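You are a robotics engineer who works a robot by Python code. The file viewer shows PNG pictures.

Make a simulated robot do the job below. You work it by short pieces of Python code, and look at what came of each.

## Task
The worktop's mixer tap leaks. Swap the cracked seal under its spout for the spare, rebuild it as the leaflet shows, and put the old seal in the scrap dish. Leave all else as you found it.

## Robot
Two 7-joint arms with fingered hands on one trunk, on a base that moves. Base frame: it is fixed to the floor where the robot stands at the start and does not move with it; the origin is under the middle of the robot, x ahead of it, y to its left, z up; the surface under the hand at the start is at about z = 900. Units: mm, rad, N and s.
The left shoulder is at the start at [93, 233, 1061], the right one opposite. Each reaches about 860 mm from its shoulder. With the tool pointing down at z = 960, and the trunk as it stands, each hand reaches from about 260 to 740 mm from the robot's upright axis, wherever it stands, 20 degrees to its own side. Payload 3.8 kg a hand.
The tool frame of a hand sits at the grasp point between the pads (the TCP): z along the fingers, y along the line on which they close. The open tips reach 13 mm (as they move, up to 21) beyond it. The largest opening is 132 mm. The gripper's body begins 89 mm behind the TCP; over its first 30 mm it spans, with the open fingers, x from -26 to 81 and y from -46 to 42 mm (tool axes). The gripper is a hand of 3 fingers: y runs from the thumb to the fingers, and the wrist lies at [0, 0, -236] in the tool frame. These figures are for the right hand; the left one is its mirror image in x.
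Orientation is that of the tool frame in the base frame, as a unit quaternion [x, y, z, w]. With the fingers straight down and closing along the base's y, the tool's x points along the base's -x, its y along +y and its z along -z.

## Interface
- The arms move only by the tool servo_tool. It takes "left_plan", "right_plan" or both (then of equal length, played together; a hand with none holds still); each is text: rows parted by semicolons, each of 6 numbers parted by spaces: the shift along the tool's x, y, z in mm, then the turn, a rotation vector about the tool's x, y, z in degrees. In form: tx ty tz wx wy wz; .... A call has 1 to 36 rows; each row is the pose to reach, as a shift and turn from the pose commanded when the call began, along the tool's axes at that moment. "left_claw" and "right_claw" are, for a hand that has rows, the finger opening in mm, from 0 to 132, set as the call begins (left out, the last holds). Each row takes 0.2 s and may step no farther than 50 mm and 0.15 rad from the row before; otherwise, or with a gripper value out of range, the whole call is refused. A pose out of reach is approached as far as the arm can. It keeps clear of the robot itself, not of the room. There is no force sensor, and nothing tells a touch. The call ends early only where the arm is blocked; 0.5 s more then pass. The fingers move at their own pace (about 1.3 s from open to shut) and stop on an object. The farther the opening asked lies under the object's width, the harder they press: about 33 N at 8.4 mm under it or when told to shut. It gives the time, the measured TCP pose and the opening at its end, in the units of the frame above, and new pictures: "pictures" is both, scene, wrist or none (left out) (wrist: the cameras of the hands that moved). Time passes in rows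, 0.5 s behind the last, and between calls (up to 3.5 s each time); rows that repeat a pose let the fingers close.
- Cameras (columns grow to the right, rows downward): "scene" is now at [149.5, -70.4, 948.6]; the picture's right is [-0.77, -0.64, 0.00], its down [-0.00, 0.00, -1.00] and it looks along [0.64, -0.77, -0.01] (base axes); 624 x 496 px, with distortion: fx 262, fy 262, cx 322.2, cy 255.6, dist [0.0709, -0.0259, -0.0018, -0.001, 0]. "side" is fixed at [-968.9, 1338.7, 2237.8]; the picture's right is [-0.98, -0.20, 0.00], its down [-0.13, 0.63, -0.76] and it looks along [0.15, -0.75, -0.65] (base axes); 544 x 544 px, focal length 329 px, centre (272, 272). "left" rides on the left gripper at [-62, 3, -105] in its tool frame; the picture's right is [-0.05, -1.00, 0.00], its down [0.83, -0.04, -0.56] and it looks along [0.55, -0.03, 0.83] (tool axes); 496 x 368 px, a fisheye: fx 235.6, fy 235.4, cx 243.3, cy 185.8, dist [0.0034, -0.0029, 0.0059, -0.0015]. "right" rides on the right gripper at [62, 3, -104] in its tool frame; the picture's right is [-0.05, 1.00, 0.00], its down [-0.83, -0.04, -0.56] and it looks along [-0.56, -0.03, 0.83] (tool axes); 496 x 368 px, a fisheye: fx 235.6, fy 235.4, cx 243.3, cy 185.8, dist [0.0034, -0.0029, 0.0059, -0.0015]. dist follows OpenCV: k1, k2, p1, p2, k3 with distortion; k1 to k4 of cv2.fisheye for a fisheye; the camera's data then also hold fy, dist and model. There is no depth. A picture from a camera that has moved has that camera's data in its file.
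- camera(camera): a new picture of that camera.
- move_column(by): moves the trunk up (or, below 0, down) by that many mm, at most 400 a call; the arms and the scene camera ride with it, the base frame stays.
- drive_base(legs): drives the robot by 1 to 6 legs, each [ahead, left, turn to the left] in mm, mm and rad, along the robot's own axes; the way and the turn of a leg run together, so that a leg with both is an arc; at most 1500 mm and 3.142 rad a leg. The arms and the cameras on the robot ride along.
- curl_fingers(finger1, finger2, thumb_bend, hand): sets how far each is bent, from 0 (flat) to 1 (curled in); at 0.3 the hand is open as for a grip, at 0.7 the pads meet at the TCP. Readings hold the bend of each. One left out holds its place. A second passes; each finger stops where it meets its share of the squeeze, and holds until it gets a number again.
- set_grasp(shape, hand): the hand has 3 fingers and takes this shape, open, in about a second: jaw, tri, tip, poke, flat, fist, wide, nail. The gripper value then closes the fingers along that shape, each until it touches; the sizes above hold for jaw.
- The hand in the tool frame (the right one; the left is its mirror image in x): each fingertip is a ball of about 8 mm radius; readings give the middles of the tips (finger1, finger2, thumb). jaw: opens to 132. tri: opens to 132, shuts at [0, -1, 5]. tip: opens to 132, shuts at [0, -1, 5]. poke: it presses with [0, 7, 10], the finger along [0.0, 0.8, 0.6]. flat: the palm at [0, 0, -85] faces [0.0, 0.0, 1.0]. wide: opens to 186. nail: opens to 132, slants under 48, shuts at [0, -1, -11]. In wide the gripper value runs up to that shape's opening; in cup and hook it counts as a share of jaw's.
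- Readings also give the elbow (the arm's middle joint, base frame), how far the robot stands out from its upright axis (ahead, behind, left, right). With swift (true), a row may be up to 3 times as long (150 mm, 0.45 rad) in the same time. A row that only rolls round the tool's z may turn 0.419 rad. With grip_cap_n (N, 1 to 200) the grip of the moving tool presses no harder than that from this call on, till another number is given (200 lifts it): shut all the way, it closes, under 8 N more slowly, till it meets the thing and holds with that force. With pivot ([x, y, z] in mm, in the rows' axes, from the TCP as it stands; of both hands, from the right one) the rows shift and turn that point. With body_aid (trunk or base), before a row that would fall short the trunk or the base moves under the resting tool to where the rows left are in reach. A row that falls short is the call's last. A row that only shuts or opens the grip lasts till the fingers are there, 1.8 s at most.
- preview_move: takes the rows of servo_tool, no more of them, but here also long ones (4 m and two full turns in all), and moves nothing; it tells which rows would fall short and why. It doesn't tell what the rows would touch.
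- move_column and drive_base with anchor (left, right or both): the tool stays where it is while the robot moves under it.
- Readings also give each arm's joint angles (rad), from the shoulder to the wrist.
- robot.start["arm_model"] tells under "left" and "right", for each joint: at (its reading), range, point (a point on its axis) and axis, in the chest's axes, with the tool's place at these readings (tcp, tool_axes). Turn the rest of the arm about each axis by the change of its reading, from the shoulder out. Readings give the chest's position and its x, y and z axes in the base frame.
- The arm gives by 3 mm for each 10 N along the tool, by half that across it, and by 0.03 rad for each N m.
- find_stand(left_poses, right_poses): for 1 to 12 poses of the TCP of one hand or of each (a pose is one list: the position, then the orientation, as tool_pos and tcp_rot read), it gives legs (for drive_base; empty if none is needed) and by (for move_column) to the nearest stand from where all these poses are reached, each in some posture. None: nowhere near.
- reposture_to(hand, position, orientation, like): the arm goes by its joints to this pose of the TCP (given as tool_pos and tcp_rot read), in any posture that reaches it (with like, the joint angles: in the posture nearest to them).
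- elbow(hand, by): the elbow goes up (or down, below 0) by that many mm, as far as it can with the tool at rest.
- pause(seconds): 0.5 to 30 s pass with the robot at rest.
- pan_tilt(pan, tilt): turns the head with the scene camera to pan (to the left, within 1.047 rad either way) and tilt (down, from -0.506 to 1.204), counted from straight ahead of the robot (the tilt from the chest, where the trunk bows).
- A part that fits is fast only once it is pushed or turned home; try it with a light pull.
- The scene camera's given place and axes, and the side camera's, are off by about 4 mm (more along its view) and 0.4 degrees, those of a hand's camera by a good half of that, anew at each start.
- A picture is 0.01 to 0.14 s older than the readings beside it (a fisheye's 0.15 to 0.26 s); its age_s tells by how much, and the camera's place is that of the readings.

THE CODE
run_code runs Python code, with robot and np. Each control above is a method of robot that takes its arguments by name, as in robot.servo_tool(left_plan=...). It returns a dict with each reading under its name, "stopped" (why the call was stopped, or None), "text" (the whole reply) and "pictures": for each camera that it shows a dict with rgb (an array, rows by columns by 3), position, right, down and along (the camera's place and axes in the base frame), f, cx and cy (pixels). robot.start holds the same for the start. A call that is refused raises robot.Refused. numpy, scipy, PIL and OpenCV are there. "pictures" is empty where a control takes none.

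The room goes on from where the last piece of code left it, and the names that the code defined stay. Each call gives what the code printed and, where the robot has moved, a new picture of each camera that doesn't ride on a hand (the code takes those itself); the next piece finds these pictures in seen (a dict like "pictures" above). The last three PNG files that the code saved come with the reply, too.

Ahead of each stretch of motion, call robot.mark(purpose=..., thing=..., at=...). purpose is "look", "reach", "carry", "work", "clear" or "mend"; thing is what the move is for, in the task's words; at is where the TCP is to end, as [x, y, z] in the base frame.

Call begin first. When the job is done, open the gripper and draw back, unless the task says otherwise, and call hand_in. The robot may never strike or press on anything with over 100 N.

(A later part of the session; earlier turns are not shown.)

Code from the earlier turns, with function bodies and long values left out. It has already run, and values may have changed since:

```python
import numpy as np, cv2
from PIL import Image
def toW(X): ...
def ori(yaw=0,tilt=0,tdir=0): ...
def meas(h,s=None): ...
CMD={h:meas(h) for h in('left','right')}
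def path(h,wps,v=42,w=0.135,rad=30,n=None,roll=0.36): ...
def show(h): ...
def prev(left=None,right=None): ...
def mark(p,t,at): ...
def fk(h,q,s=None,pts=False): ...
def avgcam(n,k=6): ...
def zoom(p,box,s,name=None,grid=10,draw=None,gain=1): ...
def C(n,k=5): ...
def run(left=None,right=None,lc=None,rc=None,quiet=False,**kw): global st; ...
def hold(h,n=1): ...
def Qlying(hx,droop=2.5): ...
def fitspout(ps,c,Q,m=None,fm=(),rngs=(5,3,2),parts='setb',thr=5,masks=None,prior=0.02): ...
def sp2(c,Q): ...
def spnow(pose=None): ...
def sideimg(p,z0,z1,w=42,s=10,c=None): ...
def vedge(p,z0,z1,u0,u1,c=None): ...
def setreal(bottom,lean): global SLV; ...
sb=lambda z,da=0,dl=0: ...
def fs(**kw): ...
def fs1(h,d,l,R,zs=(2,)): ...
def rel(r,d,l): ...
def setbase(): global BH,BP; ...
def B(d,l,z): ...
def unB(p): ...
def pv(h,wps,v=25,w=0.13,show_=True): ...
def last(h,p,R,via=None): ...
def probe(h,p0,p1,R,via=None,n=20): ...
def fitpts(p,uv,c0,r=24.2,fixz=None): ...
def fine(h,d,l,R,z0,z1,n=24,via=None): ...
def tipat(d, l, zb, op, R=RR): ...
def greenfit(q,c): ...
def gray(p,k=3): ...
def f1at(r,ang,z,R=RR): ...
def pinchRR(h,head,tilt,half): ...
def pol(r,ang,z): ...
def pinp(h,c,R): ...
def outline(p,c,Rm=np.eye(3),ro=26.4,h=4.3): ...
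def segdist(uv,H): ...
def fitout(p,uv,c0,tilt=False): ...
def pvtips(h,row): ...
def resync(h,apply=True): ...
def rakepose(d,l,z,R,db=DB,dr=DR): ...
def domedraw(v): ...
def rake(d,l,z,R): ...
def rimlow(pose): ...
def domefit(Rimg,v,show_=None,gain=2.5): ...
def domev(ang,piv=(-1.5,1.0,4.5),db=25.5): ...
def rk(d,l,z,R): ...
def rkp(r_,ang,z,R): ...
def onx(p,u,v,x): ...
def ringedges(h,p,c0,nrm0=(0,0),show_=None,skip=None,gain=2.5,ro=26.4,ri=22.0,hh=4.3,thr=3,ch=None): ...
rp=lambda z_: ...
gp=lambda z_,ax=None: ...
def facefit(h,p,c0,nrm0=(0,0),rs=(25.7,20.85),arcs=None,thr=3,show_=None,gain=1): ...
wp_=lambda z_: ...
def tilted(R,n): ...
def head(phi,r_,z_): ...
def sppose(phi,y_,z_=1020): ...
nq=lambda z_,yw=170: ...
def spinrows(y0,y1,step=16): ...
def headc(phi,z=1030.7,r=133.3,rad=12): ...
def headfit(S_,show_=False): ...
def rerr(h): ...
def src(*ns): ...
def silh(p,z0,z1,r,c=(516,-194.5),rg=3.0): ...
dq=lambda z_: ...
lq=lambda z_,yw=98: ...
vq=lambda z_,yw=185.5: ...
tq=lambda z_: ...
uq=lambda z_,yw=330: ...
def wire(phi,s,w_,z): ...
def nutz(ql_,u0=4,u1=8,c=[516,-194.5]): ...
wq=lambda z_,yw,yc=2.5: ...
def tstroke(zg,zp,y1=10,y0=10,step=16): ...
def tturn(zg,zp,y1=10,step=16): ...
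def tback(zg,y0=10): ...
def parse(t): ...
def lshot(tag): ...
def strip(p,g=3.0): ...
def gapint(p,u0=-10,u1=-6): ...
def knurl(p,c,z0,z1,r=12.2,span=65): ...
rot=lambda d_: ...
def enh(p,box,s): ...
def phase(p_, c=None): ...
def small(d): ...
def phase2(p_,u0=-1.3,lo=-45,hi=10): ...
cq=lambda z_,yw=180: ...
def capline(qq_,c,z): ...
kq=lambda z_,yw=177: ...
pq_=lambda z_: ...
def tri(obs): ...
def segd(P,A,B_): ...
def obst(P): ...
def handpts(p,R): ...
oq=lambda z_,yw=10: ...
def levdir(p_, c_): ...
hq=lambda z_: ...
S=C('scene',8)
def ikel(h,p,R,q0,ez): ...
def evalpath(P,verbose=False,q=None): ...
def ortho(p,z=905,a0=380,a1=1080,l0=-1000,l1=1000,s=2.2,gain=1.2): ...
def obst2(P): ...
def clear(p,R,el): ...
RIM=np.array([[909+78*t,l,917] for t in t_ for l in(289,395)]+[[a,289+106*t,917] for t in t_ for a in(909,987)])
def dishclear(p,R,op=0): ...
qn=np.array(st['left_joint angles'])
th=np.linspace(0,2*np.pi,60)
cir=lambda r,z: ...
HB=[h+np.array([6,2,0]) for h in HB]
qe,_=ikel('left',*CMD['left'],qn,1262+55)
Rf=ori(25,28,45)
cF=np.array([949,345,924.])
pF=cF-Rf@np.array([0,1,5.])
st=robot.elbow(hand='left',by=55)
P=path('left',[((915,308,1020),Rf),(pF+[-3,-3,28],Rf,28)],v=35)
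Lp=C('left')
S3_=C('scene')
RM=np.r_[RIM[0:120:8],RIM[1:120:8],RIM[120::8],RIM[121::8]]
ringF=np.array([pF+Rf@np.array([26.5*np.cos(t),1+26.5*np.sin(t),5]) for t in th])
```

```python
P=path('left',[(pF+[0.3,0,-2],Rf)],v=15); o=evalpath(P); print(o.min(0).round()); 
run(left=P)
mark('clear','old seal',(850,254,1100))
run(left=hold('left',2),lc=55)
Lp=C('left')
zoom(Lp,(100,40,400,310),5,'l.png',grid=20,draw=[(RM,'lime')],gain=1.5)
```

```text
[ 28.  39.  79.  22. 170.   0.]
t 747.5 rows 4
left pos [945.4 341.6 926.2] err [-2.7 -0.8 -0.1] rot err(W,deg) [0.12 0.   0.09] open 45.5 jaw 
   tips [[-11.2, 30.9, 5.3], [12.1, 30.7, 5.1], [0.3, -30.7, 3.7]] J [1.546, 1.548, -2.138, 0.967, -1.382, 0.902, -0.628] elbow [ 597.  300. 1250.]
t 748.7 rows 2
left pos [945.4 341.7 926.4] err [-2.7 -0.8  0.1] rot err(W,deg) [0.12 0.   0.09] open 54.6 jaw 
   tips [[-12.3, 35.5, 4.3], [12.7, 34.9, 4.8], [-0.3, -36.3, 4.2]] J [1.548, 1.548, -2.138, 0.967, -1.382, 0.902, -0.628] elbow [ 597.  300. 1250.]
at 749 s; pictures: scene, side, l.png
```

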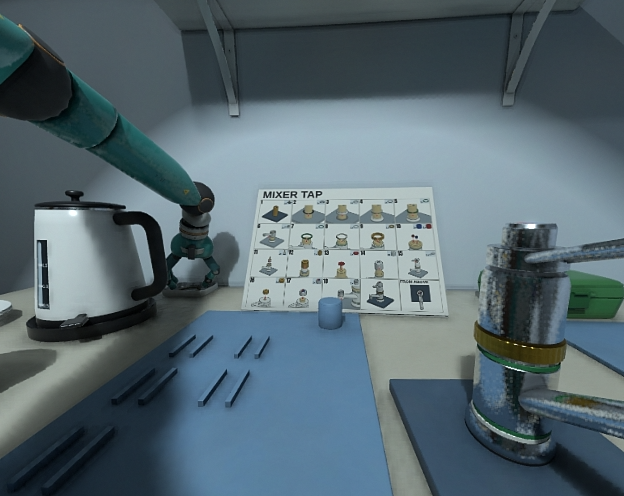

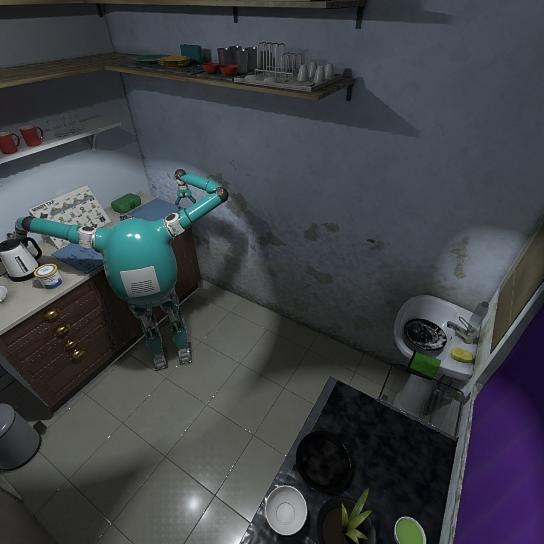

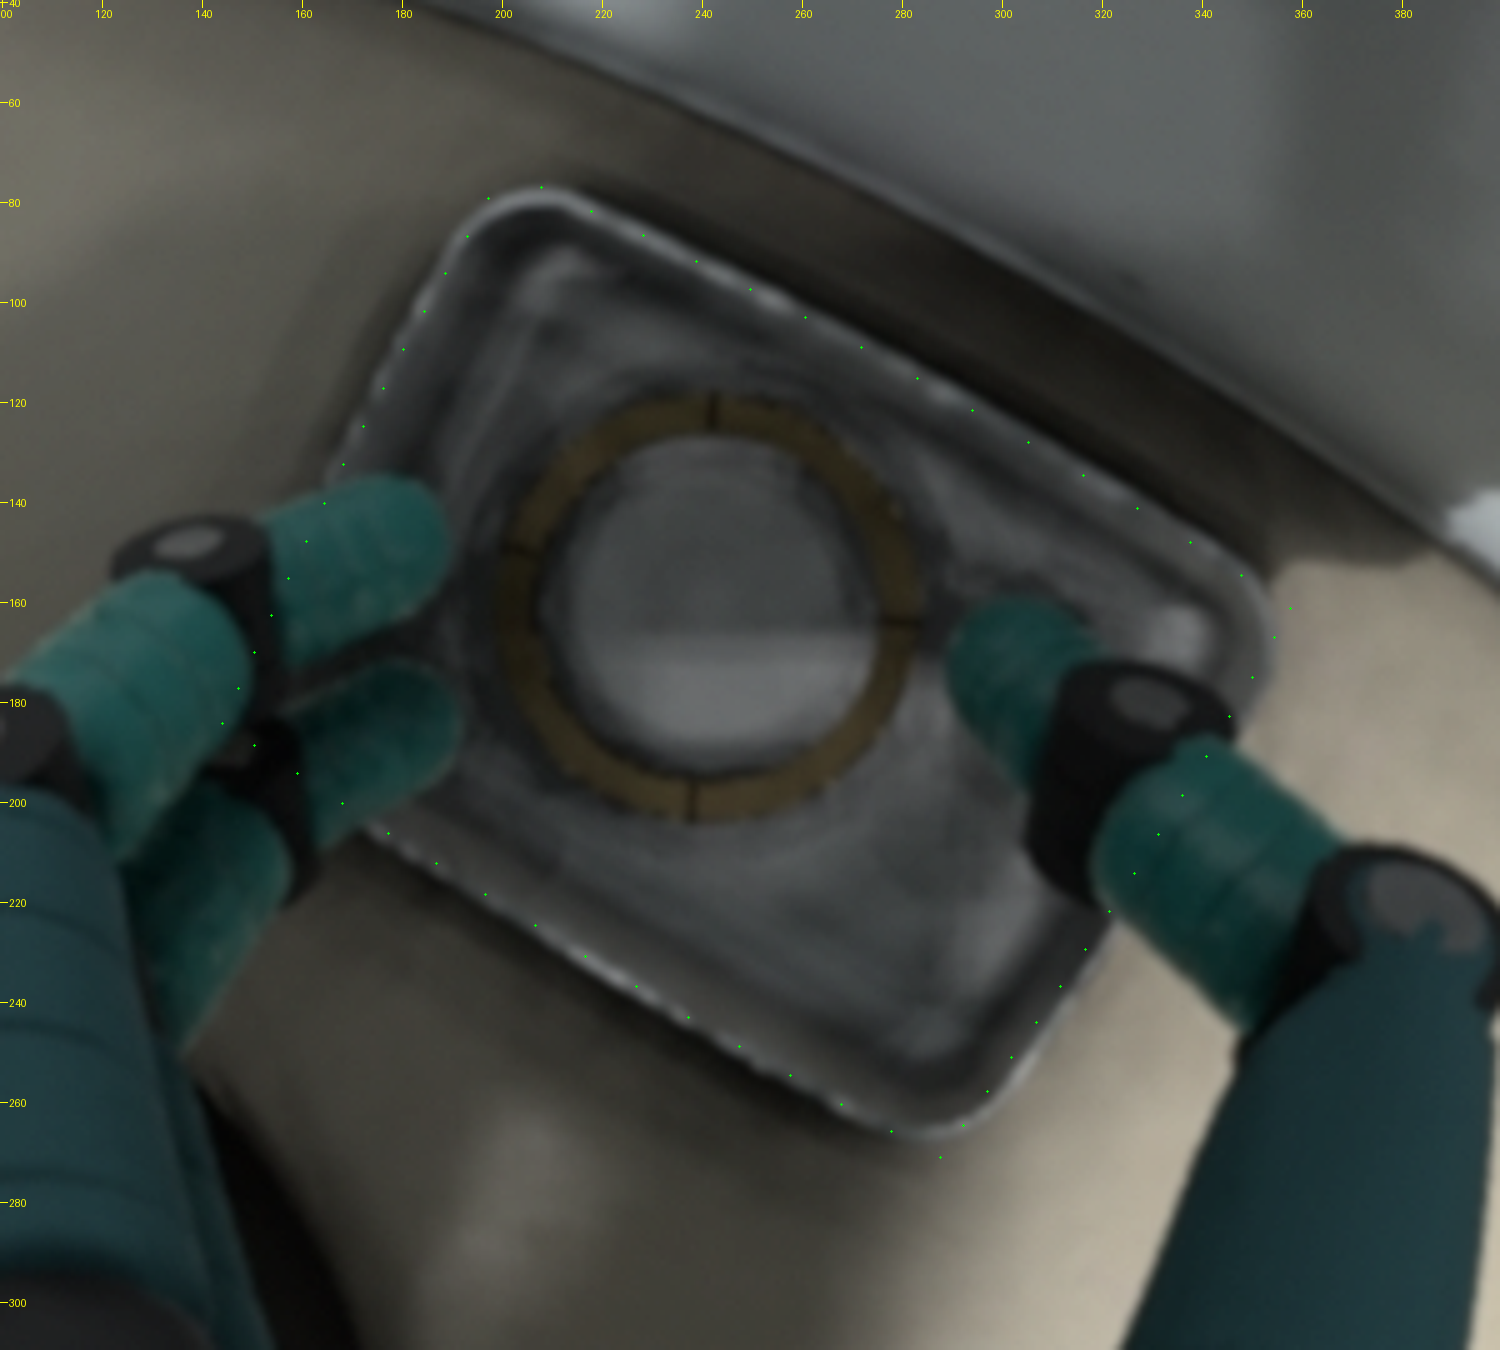

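```python
P=path('left',[(pF+[-3,-3,32],Rf,22),((915,308,1025),Rf),((835,235,1115),ori(35,24,55))],v=40)
o=evalpath(P,True); prev(left=P)
assert o[:,:4].min()>18
mark('clear','old seal',(835,235,1115))
run(left=P)
Lp=C('left')
zoom(Lp,(0,0,496,368),3,'l.png',grid=20,draw=[(RM,'lime')],gain=1.4)
```

```text
0 [947. 342. 937.] [ 1.57  1.56 -2.14  0.97 -1.39  0.92 -0.63] 0.0 [ 593.  303. 1256.] [ 36.  44.  82.  23. 175.]
1 [944. 338. 959.] [ 1.64  1.6  -2.13  1.01 -1.44  0.98 -0.62] 0.0 [ 588.  310. 1267.] [ 52.  47.  85.  26. 186.]
2 [930. 324. 992.] [ 1.76  1.67 -2.12  1.13 -1.54  1.08 -0.56] 0.0 [ 575.  325. 1283.] [ 59.  42.  81.  40. 203.]
3 [ 913.  307. 1024.] [ 1.87  1.73 -2.09  1.25 -1.63  1.21 -0.5 ] 0.0 [ 564.  338. 1294.] [ 55.  37.  61.  57. 217.]
4 [ 892.  287. 1051.] [ 1.95  1.76 -2.05  1.33 -1.66  1.35 -0.42] 0.0 [ 557.  345. 1301.] [ 39.  37.  42.  76. 228.]
5 [ 869.  266. 1077.] [ 2.02  1.77 -2.02  1.41 -1.67  1.48 -0.33] 0.0 [ 553.  348. 1306.] [ 30.  44.  41.  96. 223.]
6 [ 846.  245. 1102.] [ 2.09  1.77 -1.98  1.47 -1.66  1.6  -0.24] 0.0 [ 550.  348. 1312.] [ 29.  66.  59. 117. 224.]
7 [ 835.  235. 1115.] [ 2.12  1.77 -1.96  1.49 -1.65  1.66 -0.2 ] 0.0 [ 550.  347. 1315.] [ 37.  72.  69. 127. 224.]
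8 rows: every row is in reach
left fingertips at the last pose, as now bent (base frame): [[867.0, -33.0, 1120.0], [845.0, -38.0, 1111.0], [875.0, -103.0, 1106.0]]
t 750.9 rows 8
left pos [ 834.6  235.1 1117.6] err [-0.4  0.1  2.6] rot err(W,deg) [0.02 0.09 0.04] open 54.8 jaw 
   tips [[-12.3, 35.5, 4.3], [12.7, 34.9, 4.8], [-0.3, -36.3, 4.2]] J [2.082, 1.756, -1.944, 1.475, -1.646, 1.658, -0.201] elbow [ 547.  347. 1319.]
at 751 s; pictures: scene, side, l.png
```

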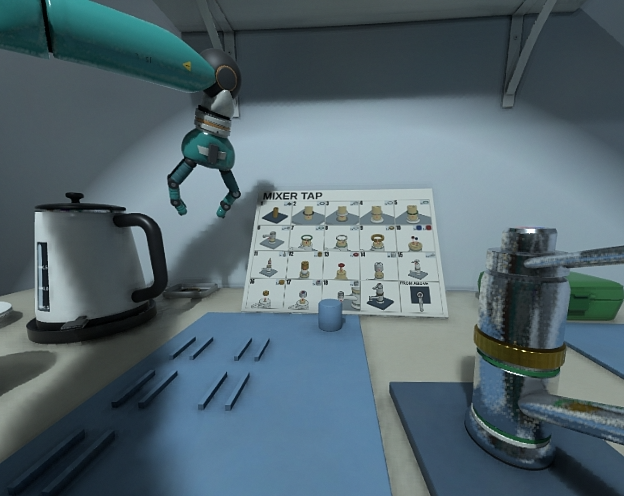

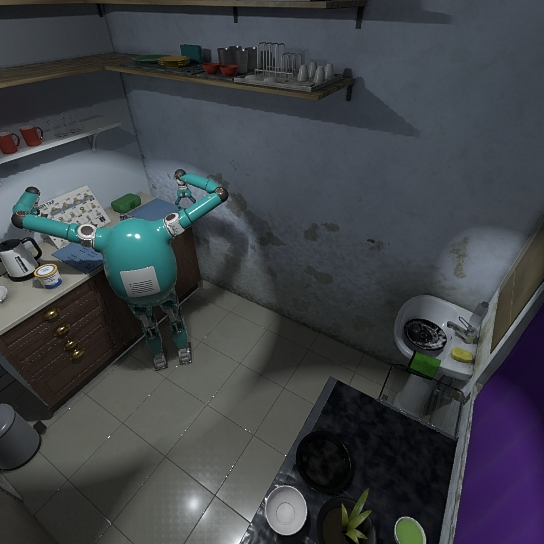

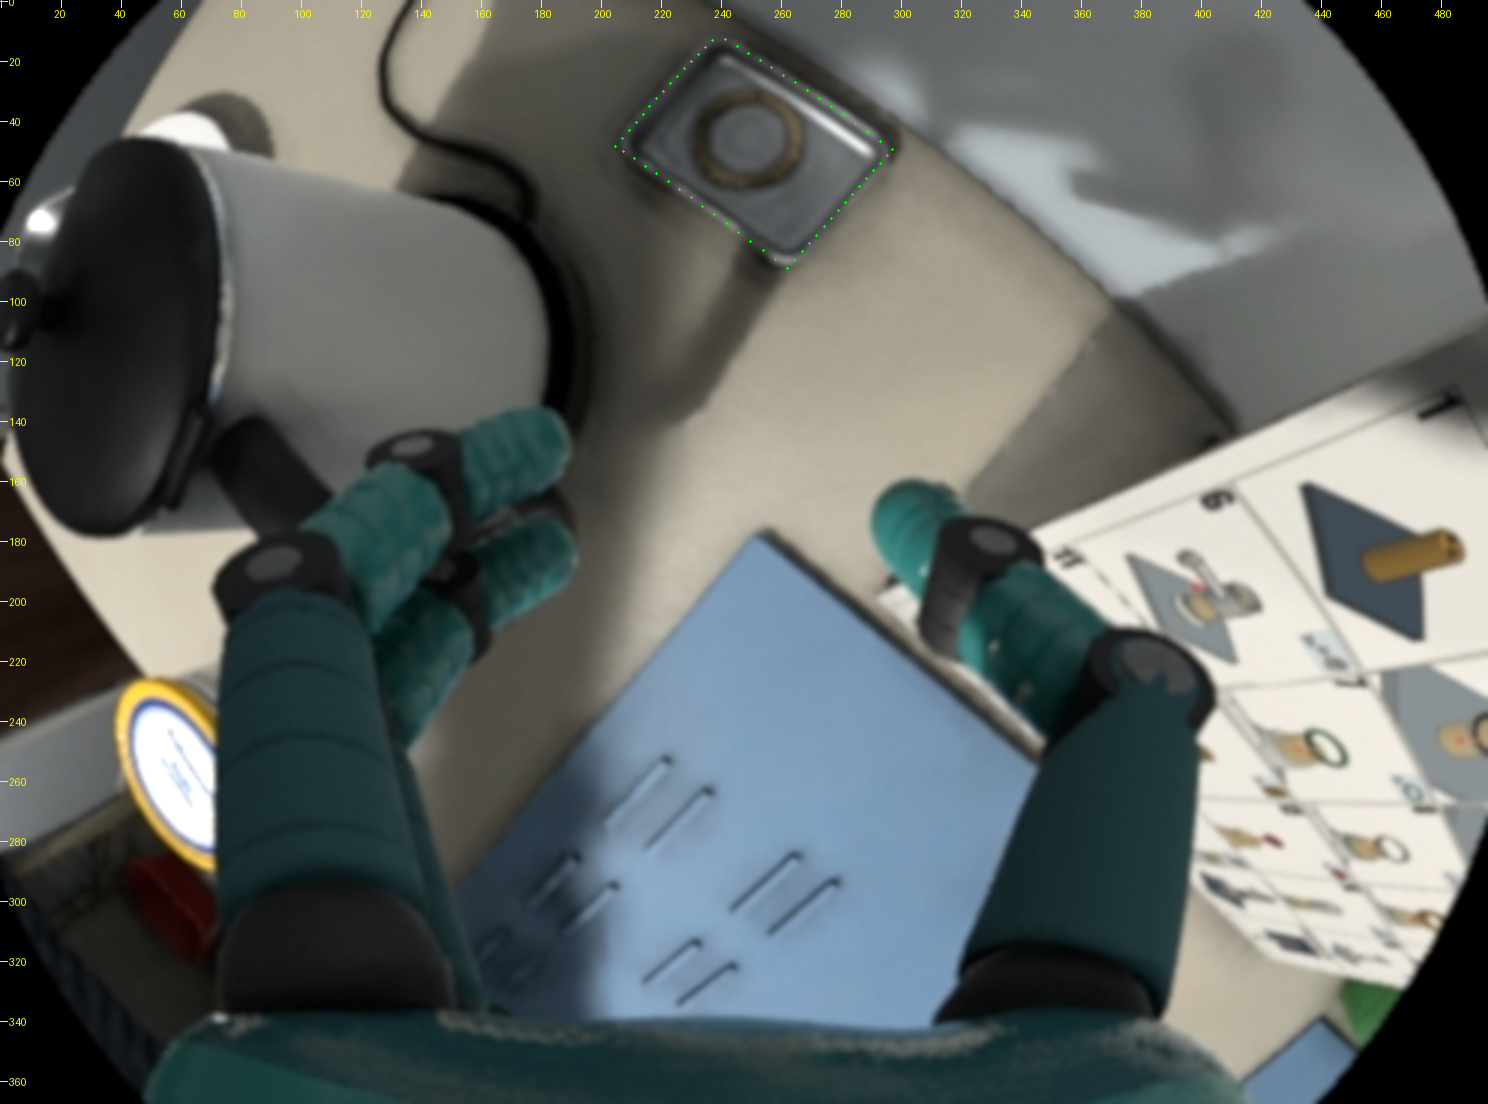

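```python
P=path('left',[((740,135,1140),ori(20,12,55)),((620,75,1140),ori(0,0,0))],v=42)
o=evalpath(P); print(o.min(0).round()); prev(left=P)
assert o[:,:4].min()>30
mark('clear','old seal',(620,75,1140))
run(left=P,lc=80)
SF=C('scene'); Lp=C('left'); SDF=avgcam('side',5)
a=zoom(SF,(440,205,624,480),4,gain=1.2); b=zoom(S,(440,205,624,480),4,gain=1.2)
M=Image.new('RGB',(a.width*2+10,a.height)); M.paste(a,(0,0)); M.paste(b,(a.width+10,0)); M.save('s.png')
zoom(Lp,(0,0,496,368),3,'l.png',grid=20,gain=1.3)
zoom(SDF,(0,150,260,400),6,'sd.png',gain=1.3)
show('right')
```

```text
[ 42.  80.  77. 137. 216.   0.]
8 rows: every row is in reach
left fingertips at the last pose, as now bent (base frame): [[630.0, -116.0, 1135.0], [608.0, -108.0, 1135.0], [594.0, -179.0, 1136.0]]
t 753.0 rows 8
left pos [ 619.3   76.4 1140.5] err [-0.7  1.4  0.5] rot err(W,deg) [-0.07 -0.25 -0.17] open 78.9 jaw 
   tips [[-12.0, 47.4, 5.2], [11.7, 47.4, 5.6], [0.4, -49.5, 4.0]] J [2.142, 1.806, -1.669, 2.042, -1.127, 1.707, -0.192] elbow [ 536.  358. 1324.]
right pos [ 137.5 -428.1 1139.7] err [0.1 0.2 1. ] rot err(W,deg) [-0.03 -0.   -0.03] open 70.2 jaw 
   tips [[12.0, 43.7, 4.5], [-11.1, 43.1, 4.6], [0.2, -44.7, 4.3]] J [1.696, 1.735, -1.089, 2.18, -1.066, 1.749, -0.583] elbow [-155. -448. 1304.]
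at 753 s; pictures: scene, side, s.png, l.png, sd.png
```

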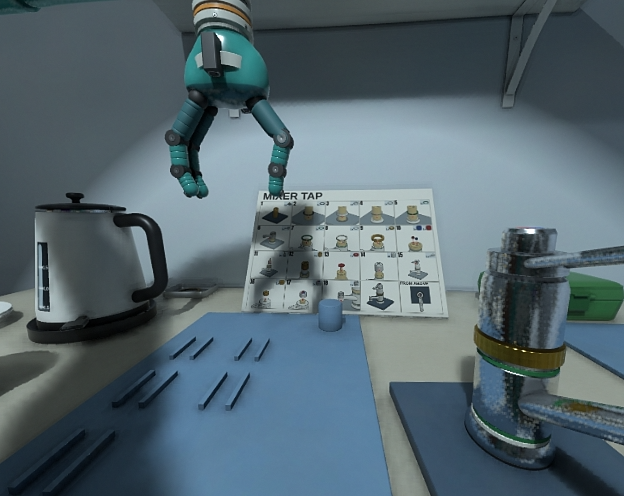

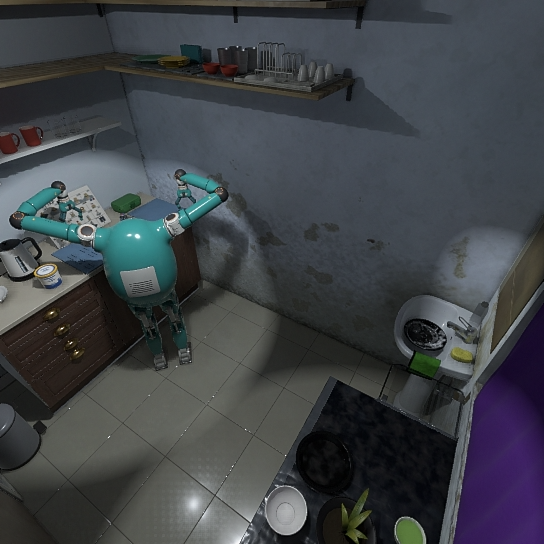

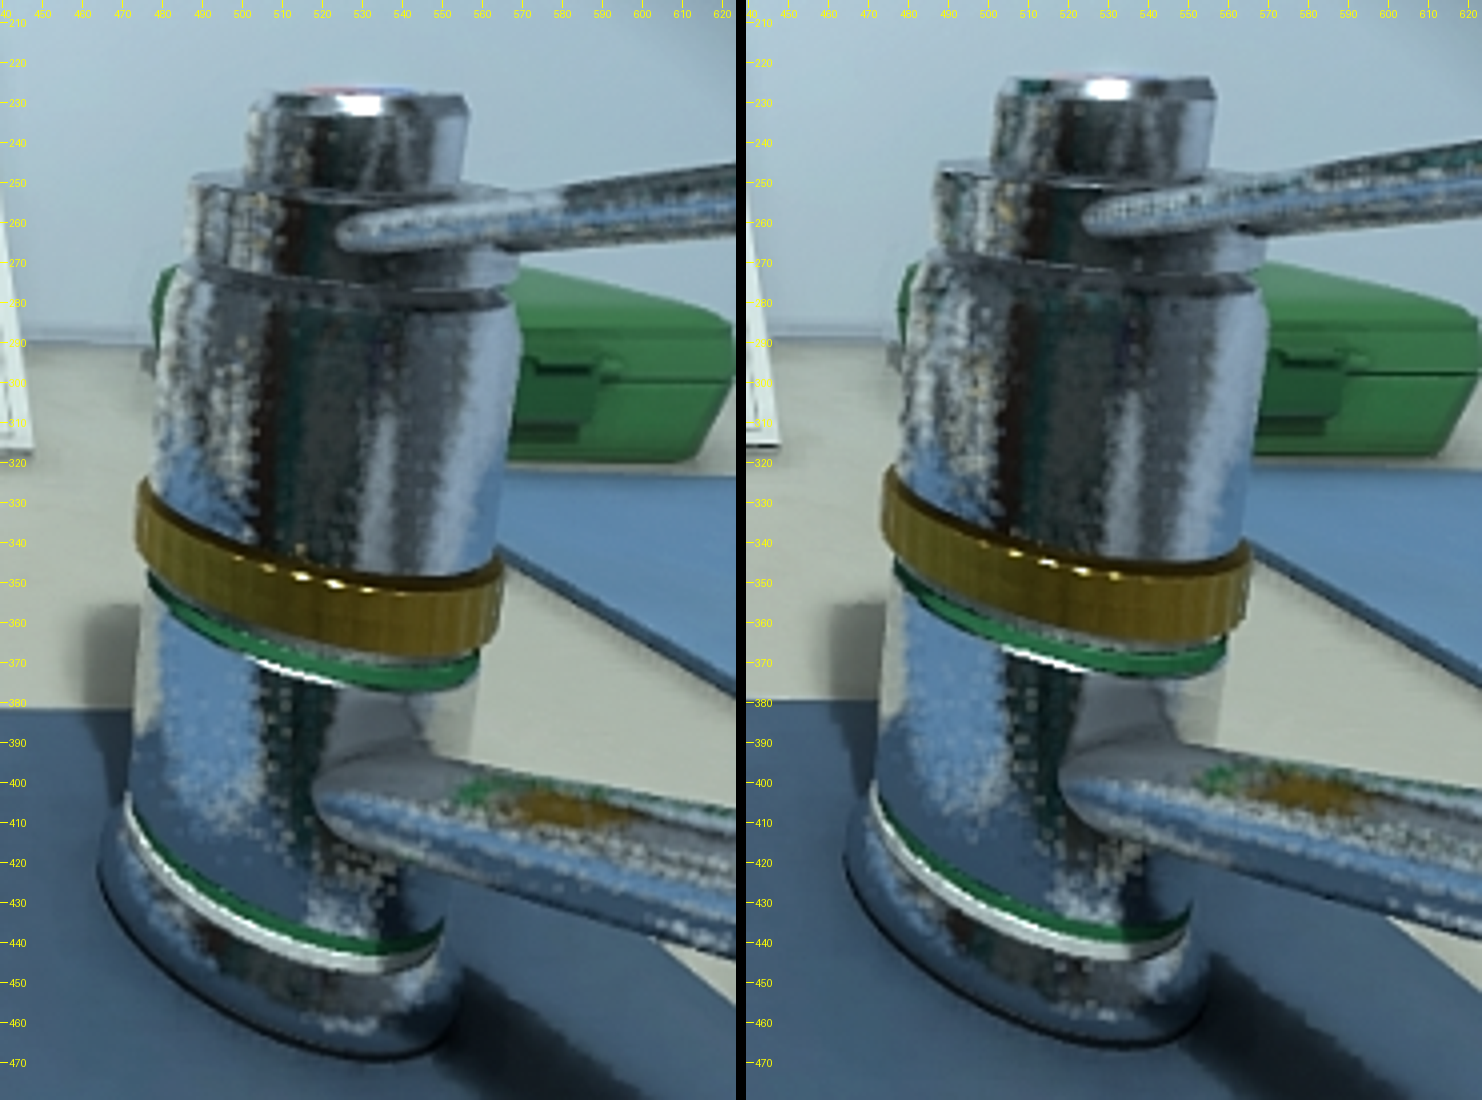

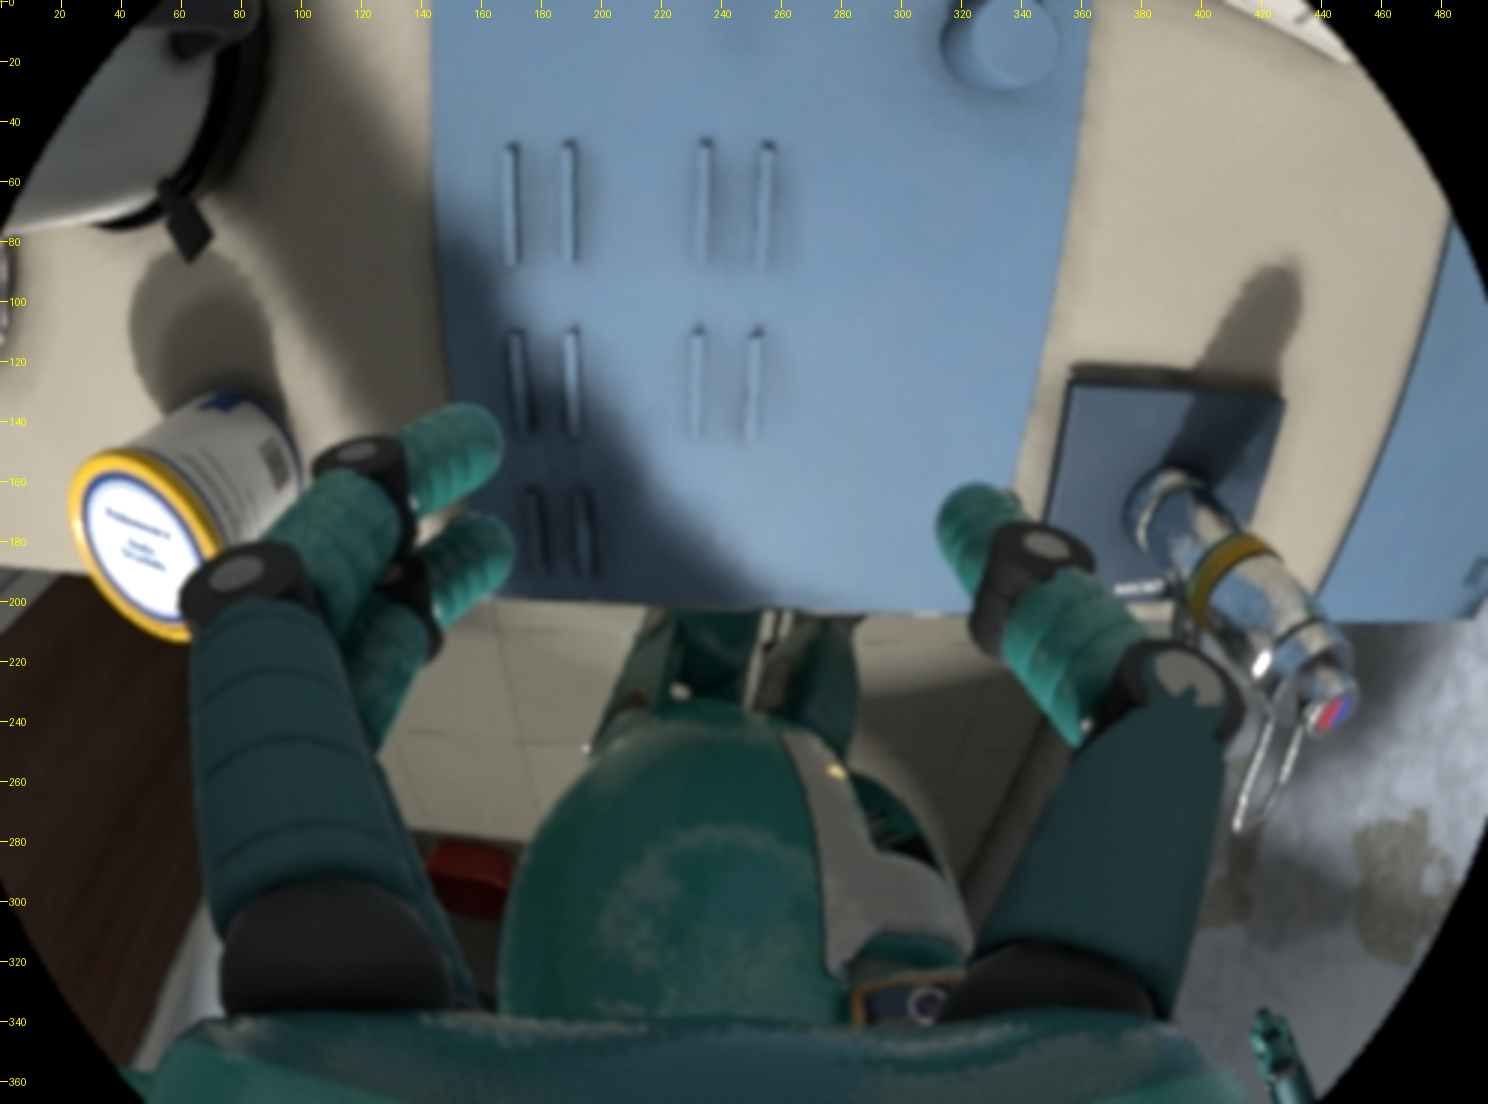

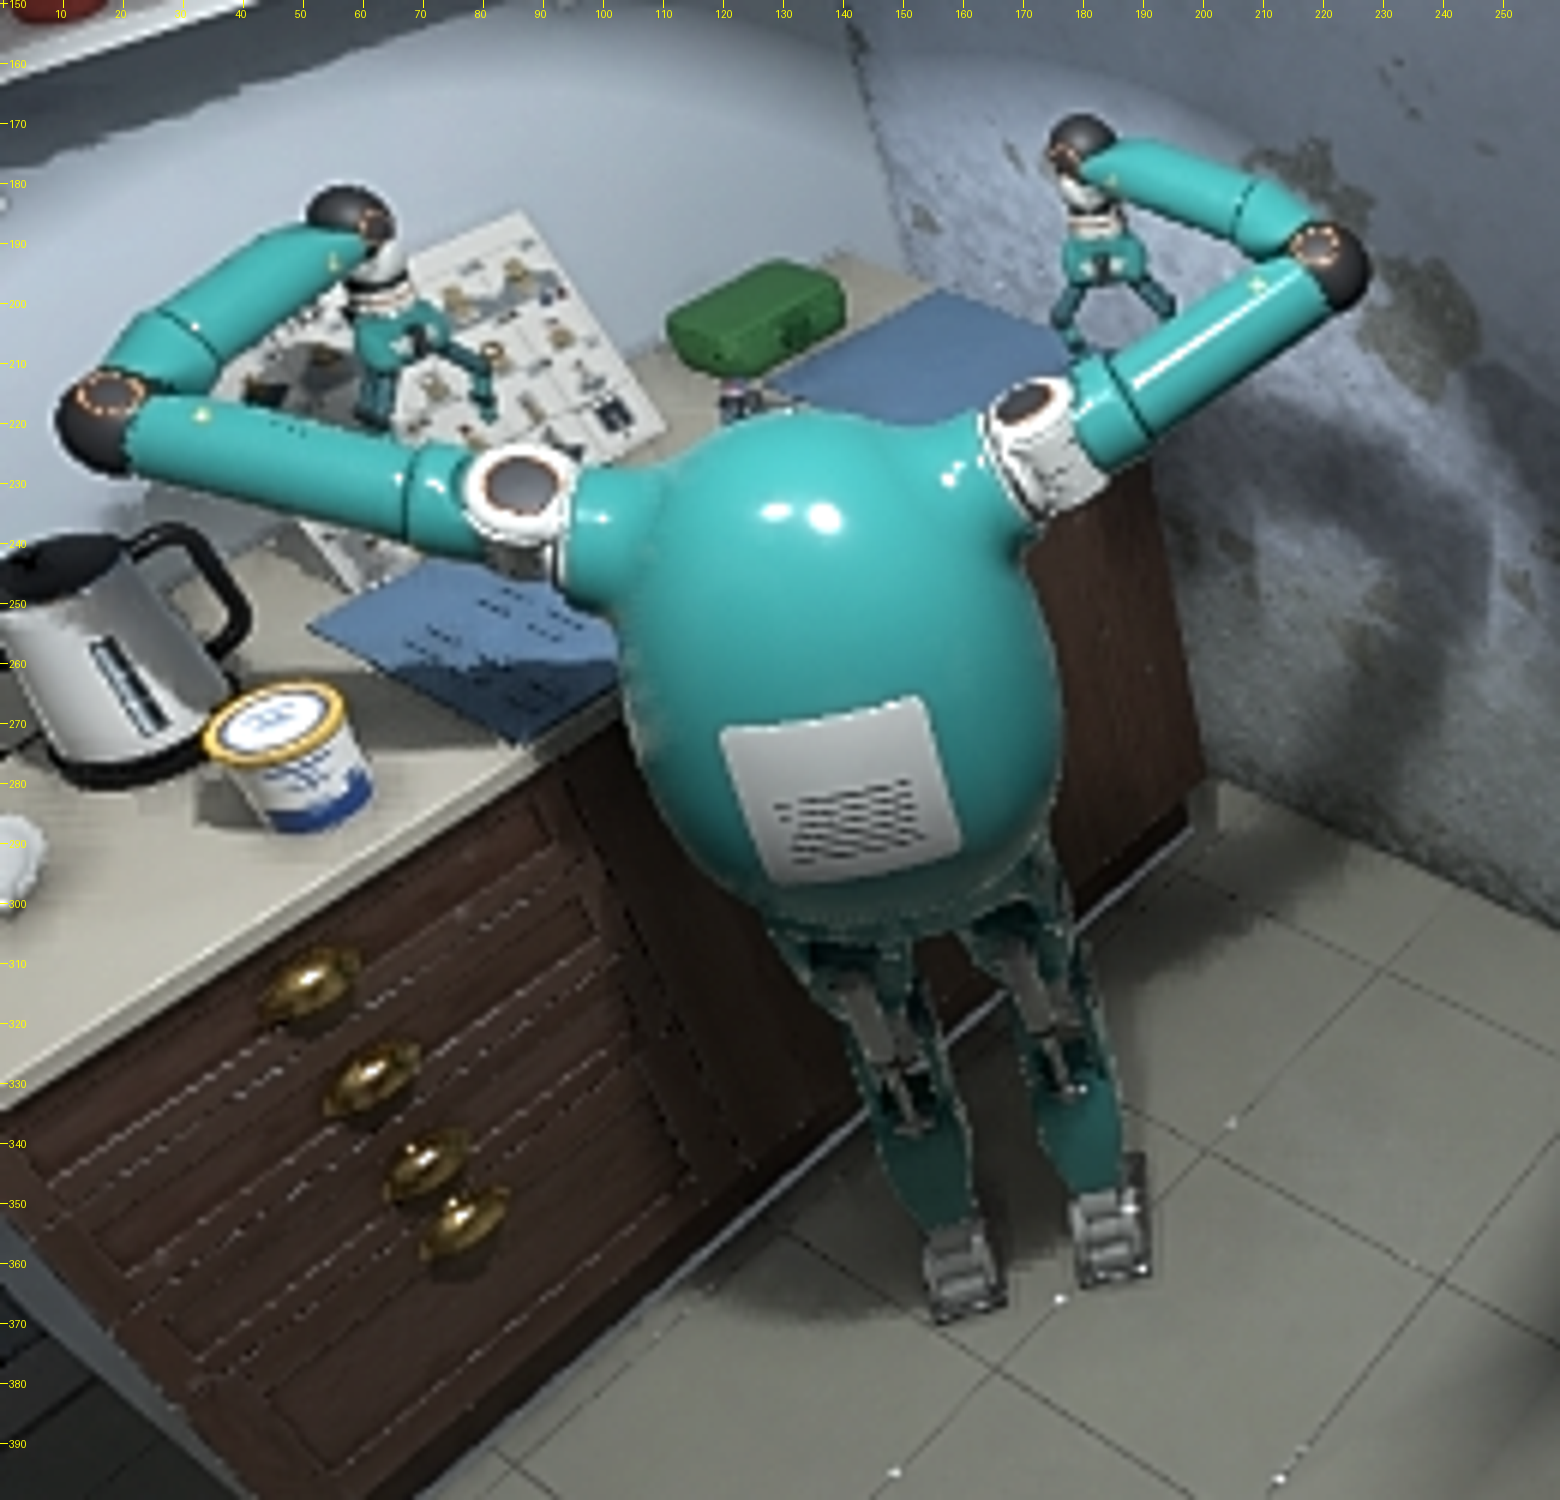

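Request:
hand_in()

```text
Handed in.
```

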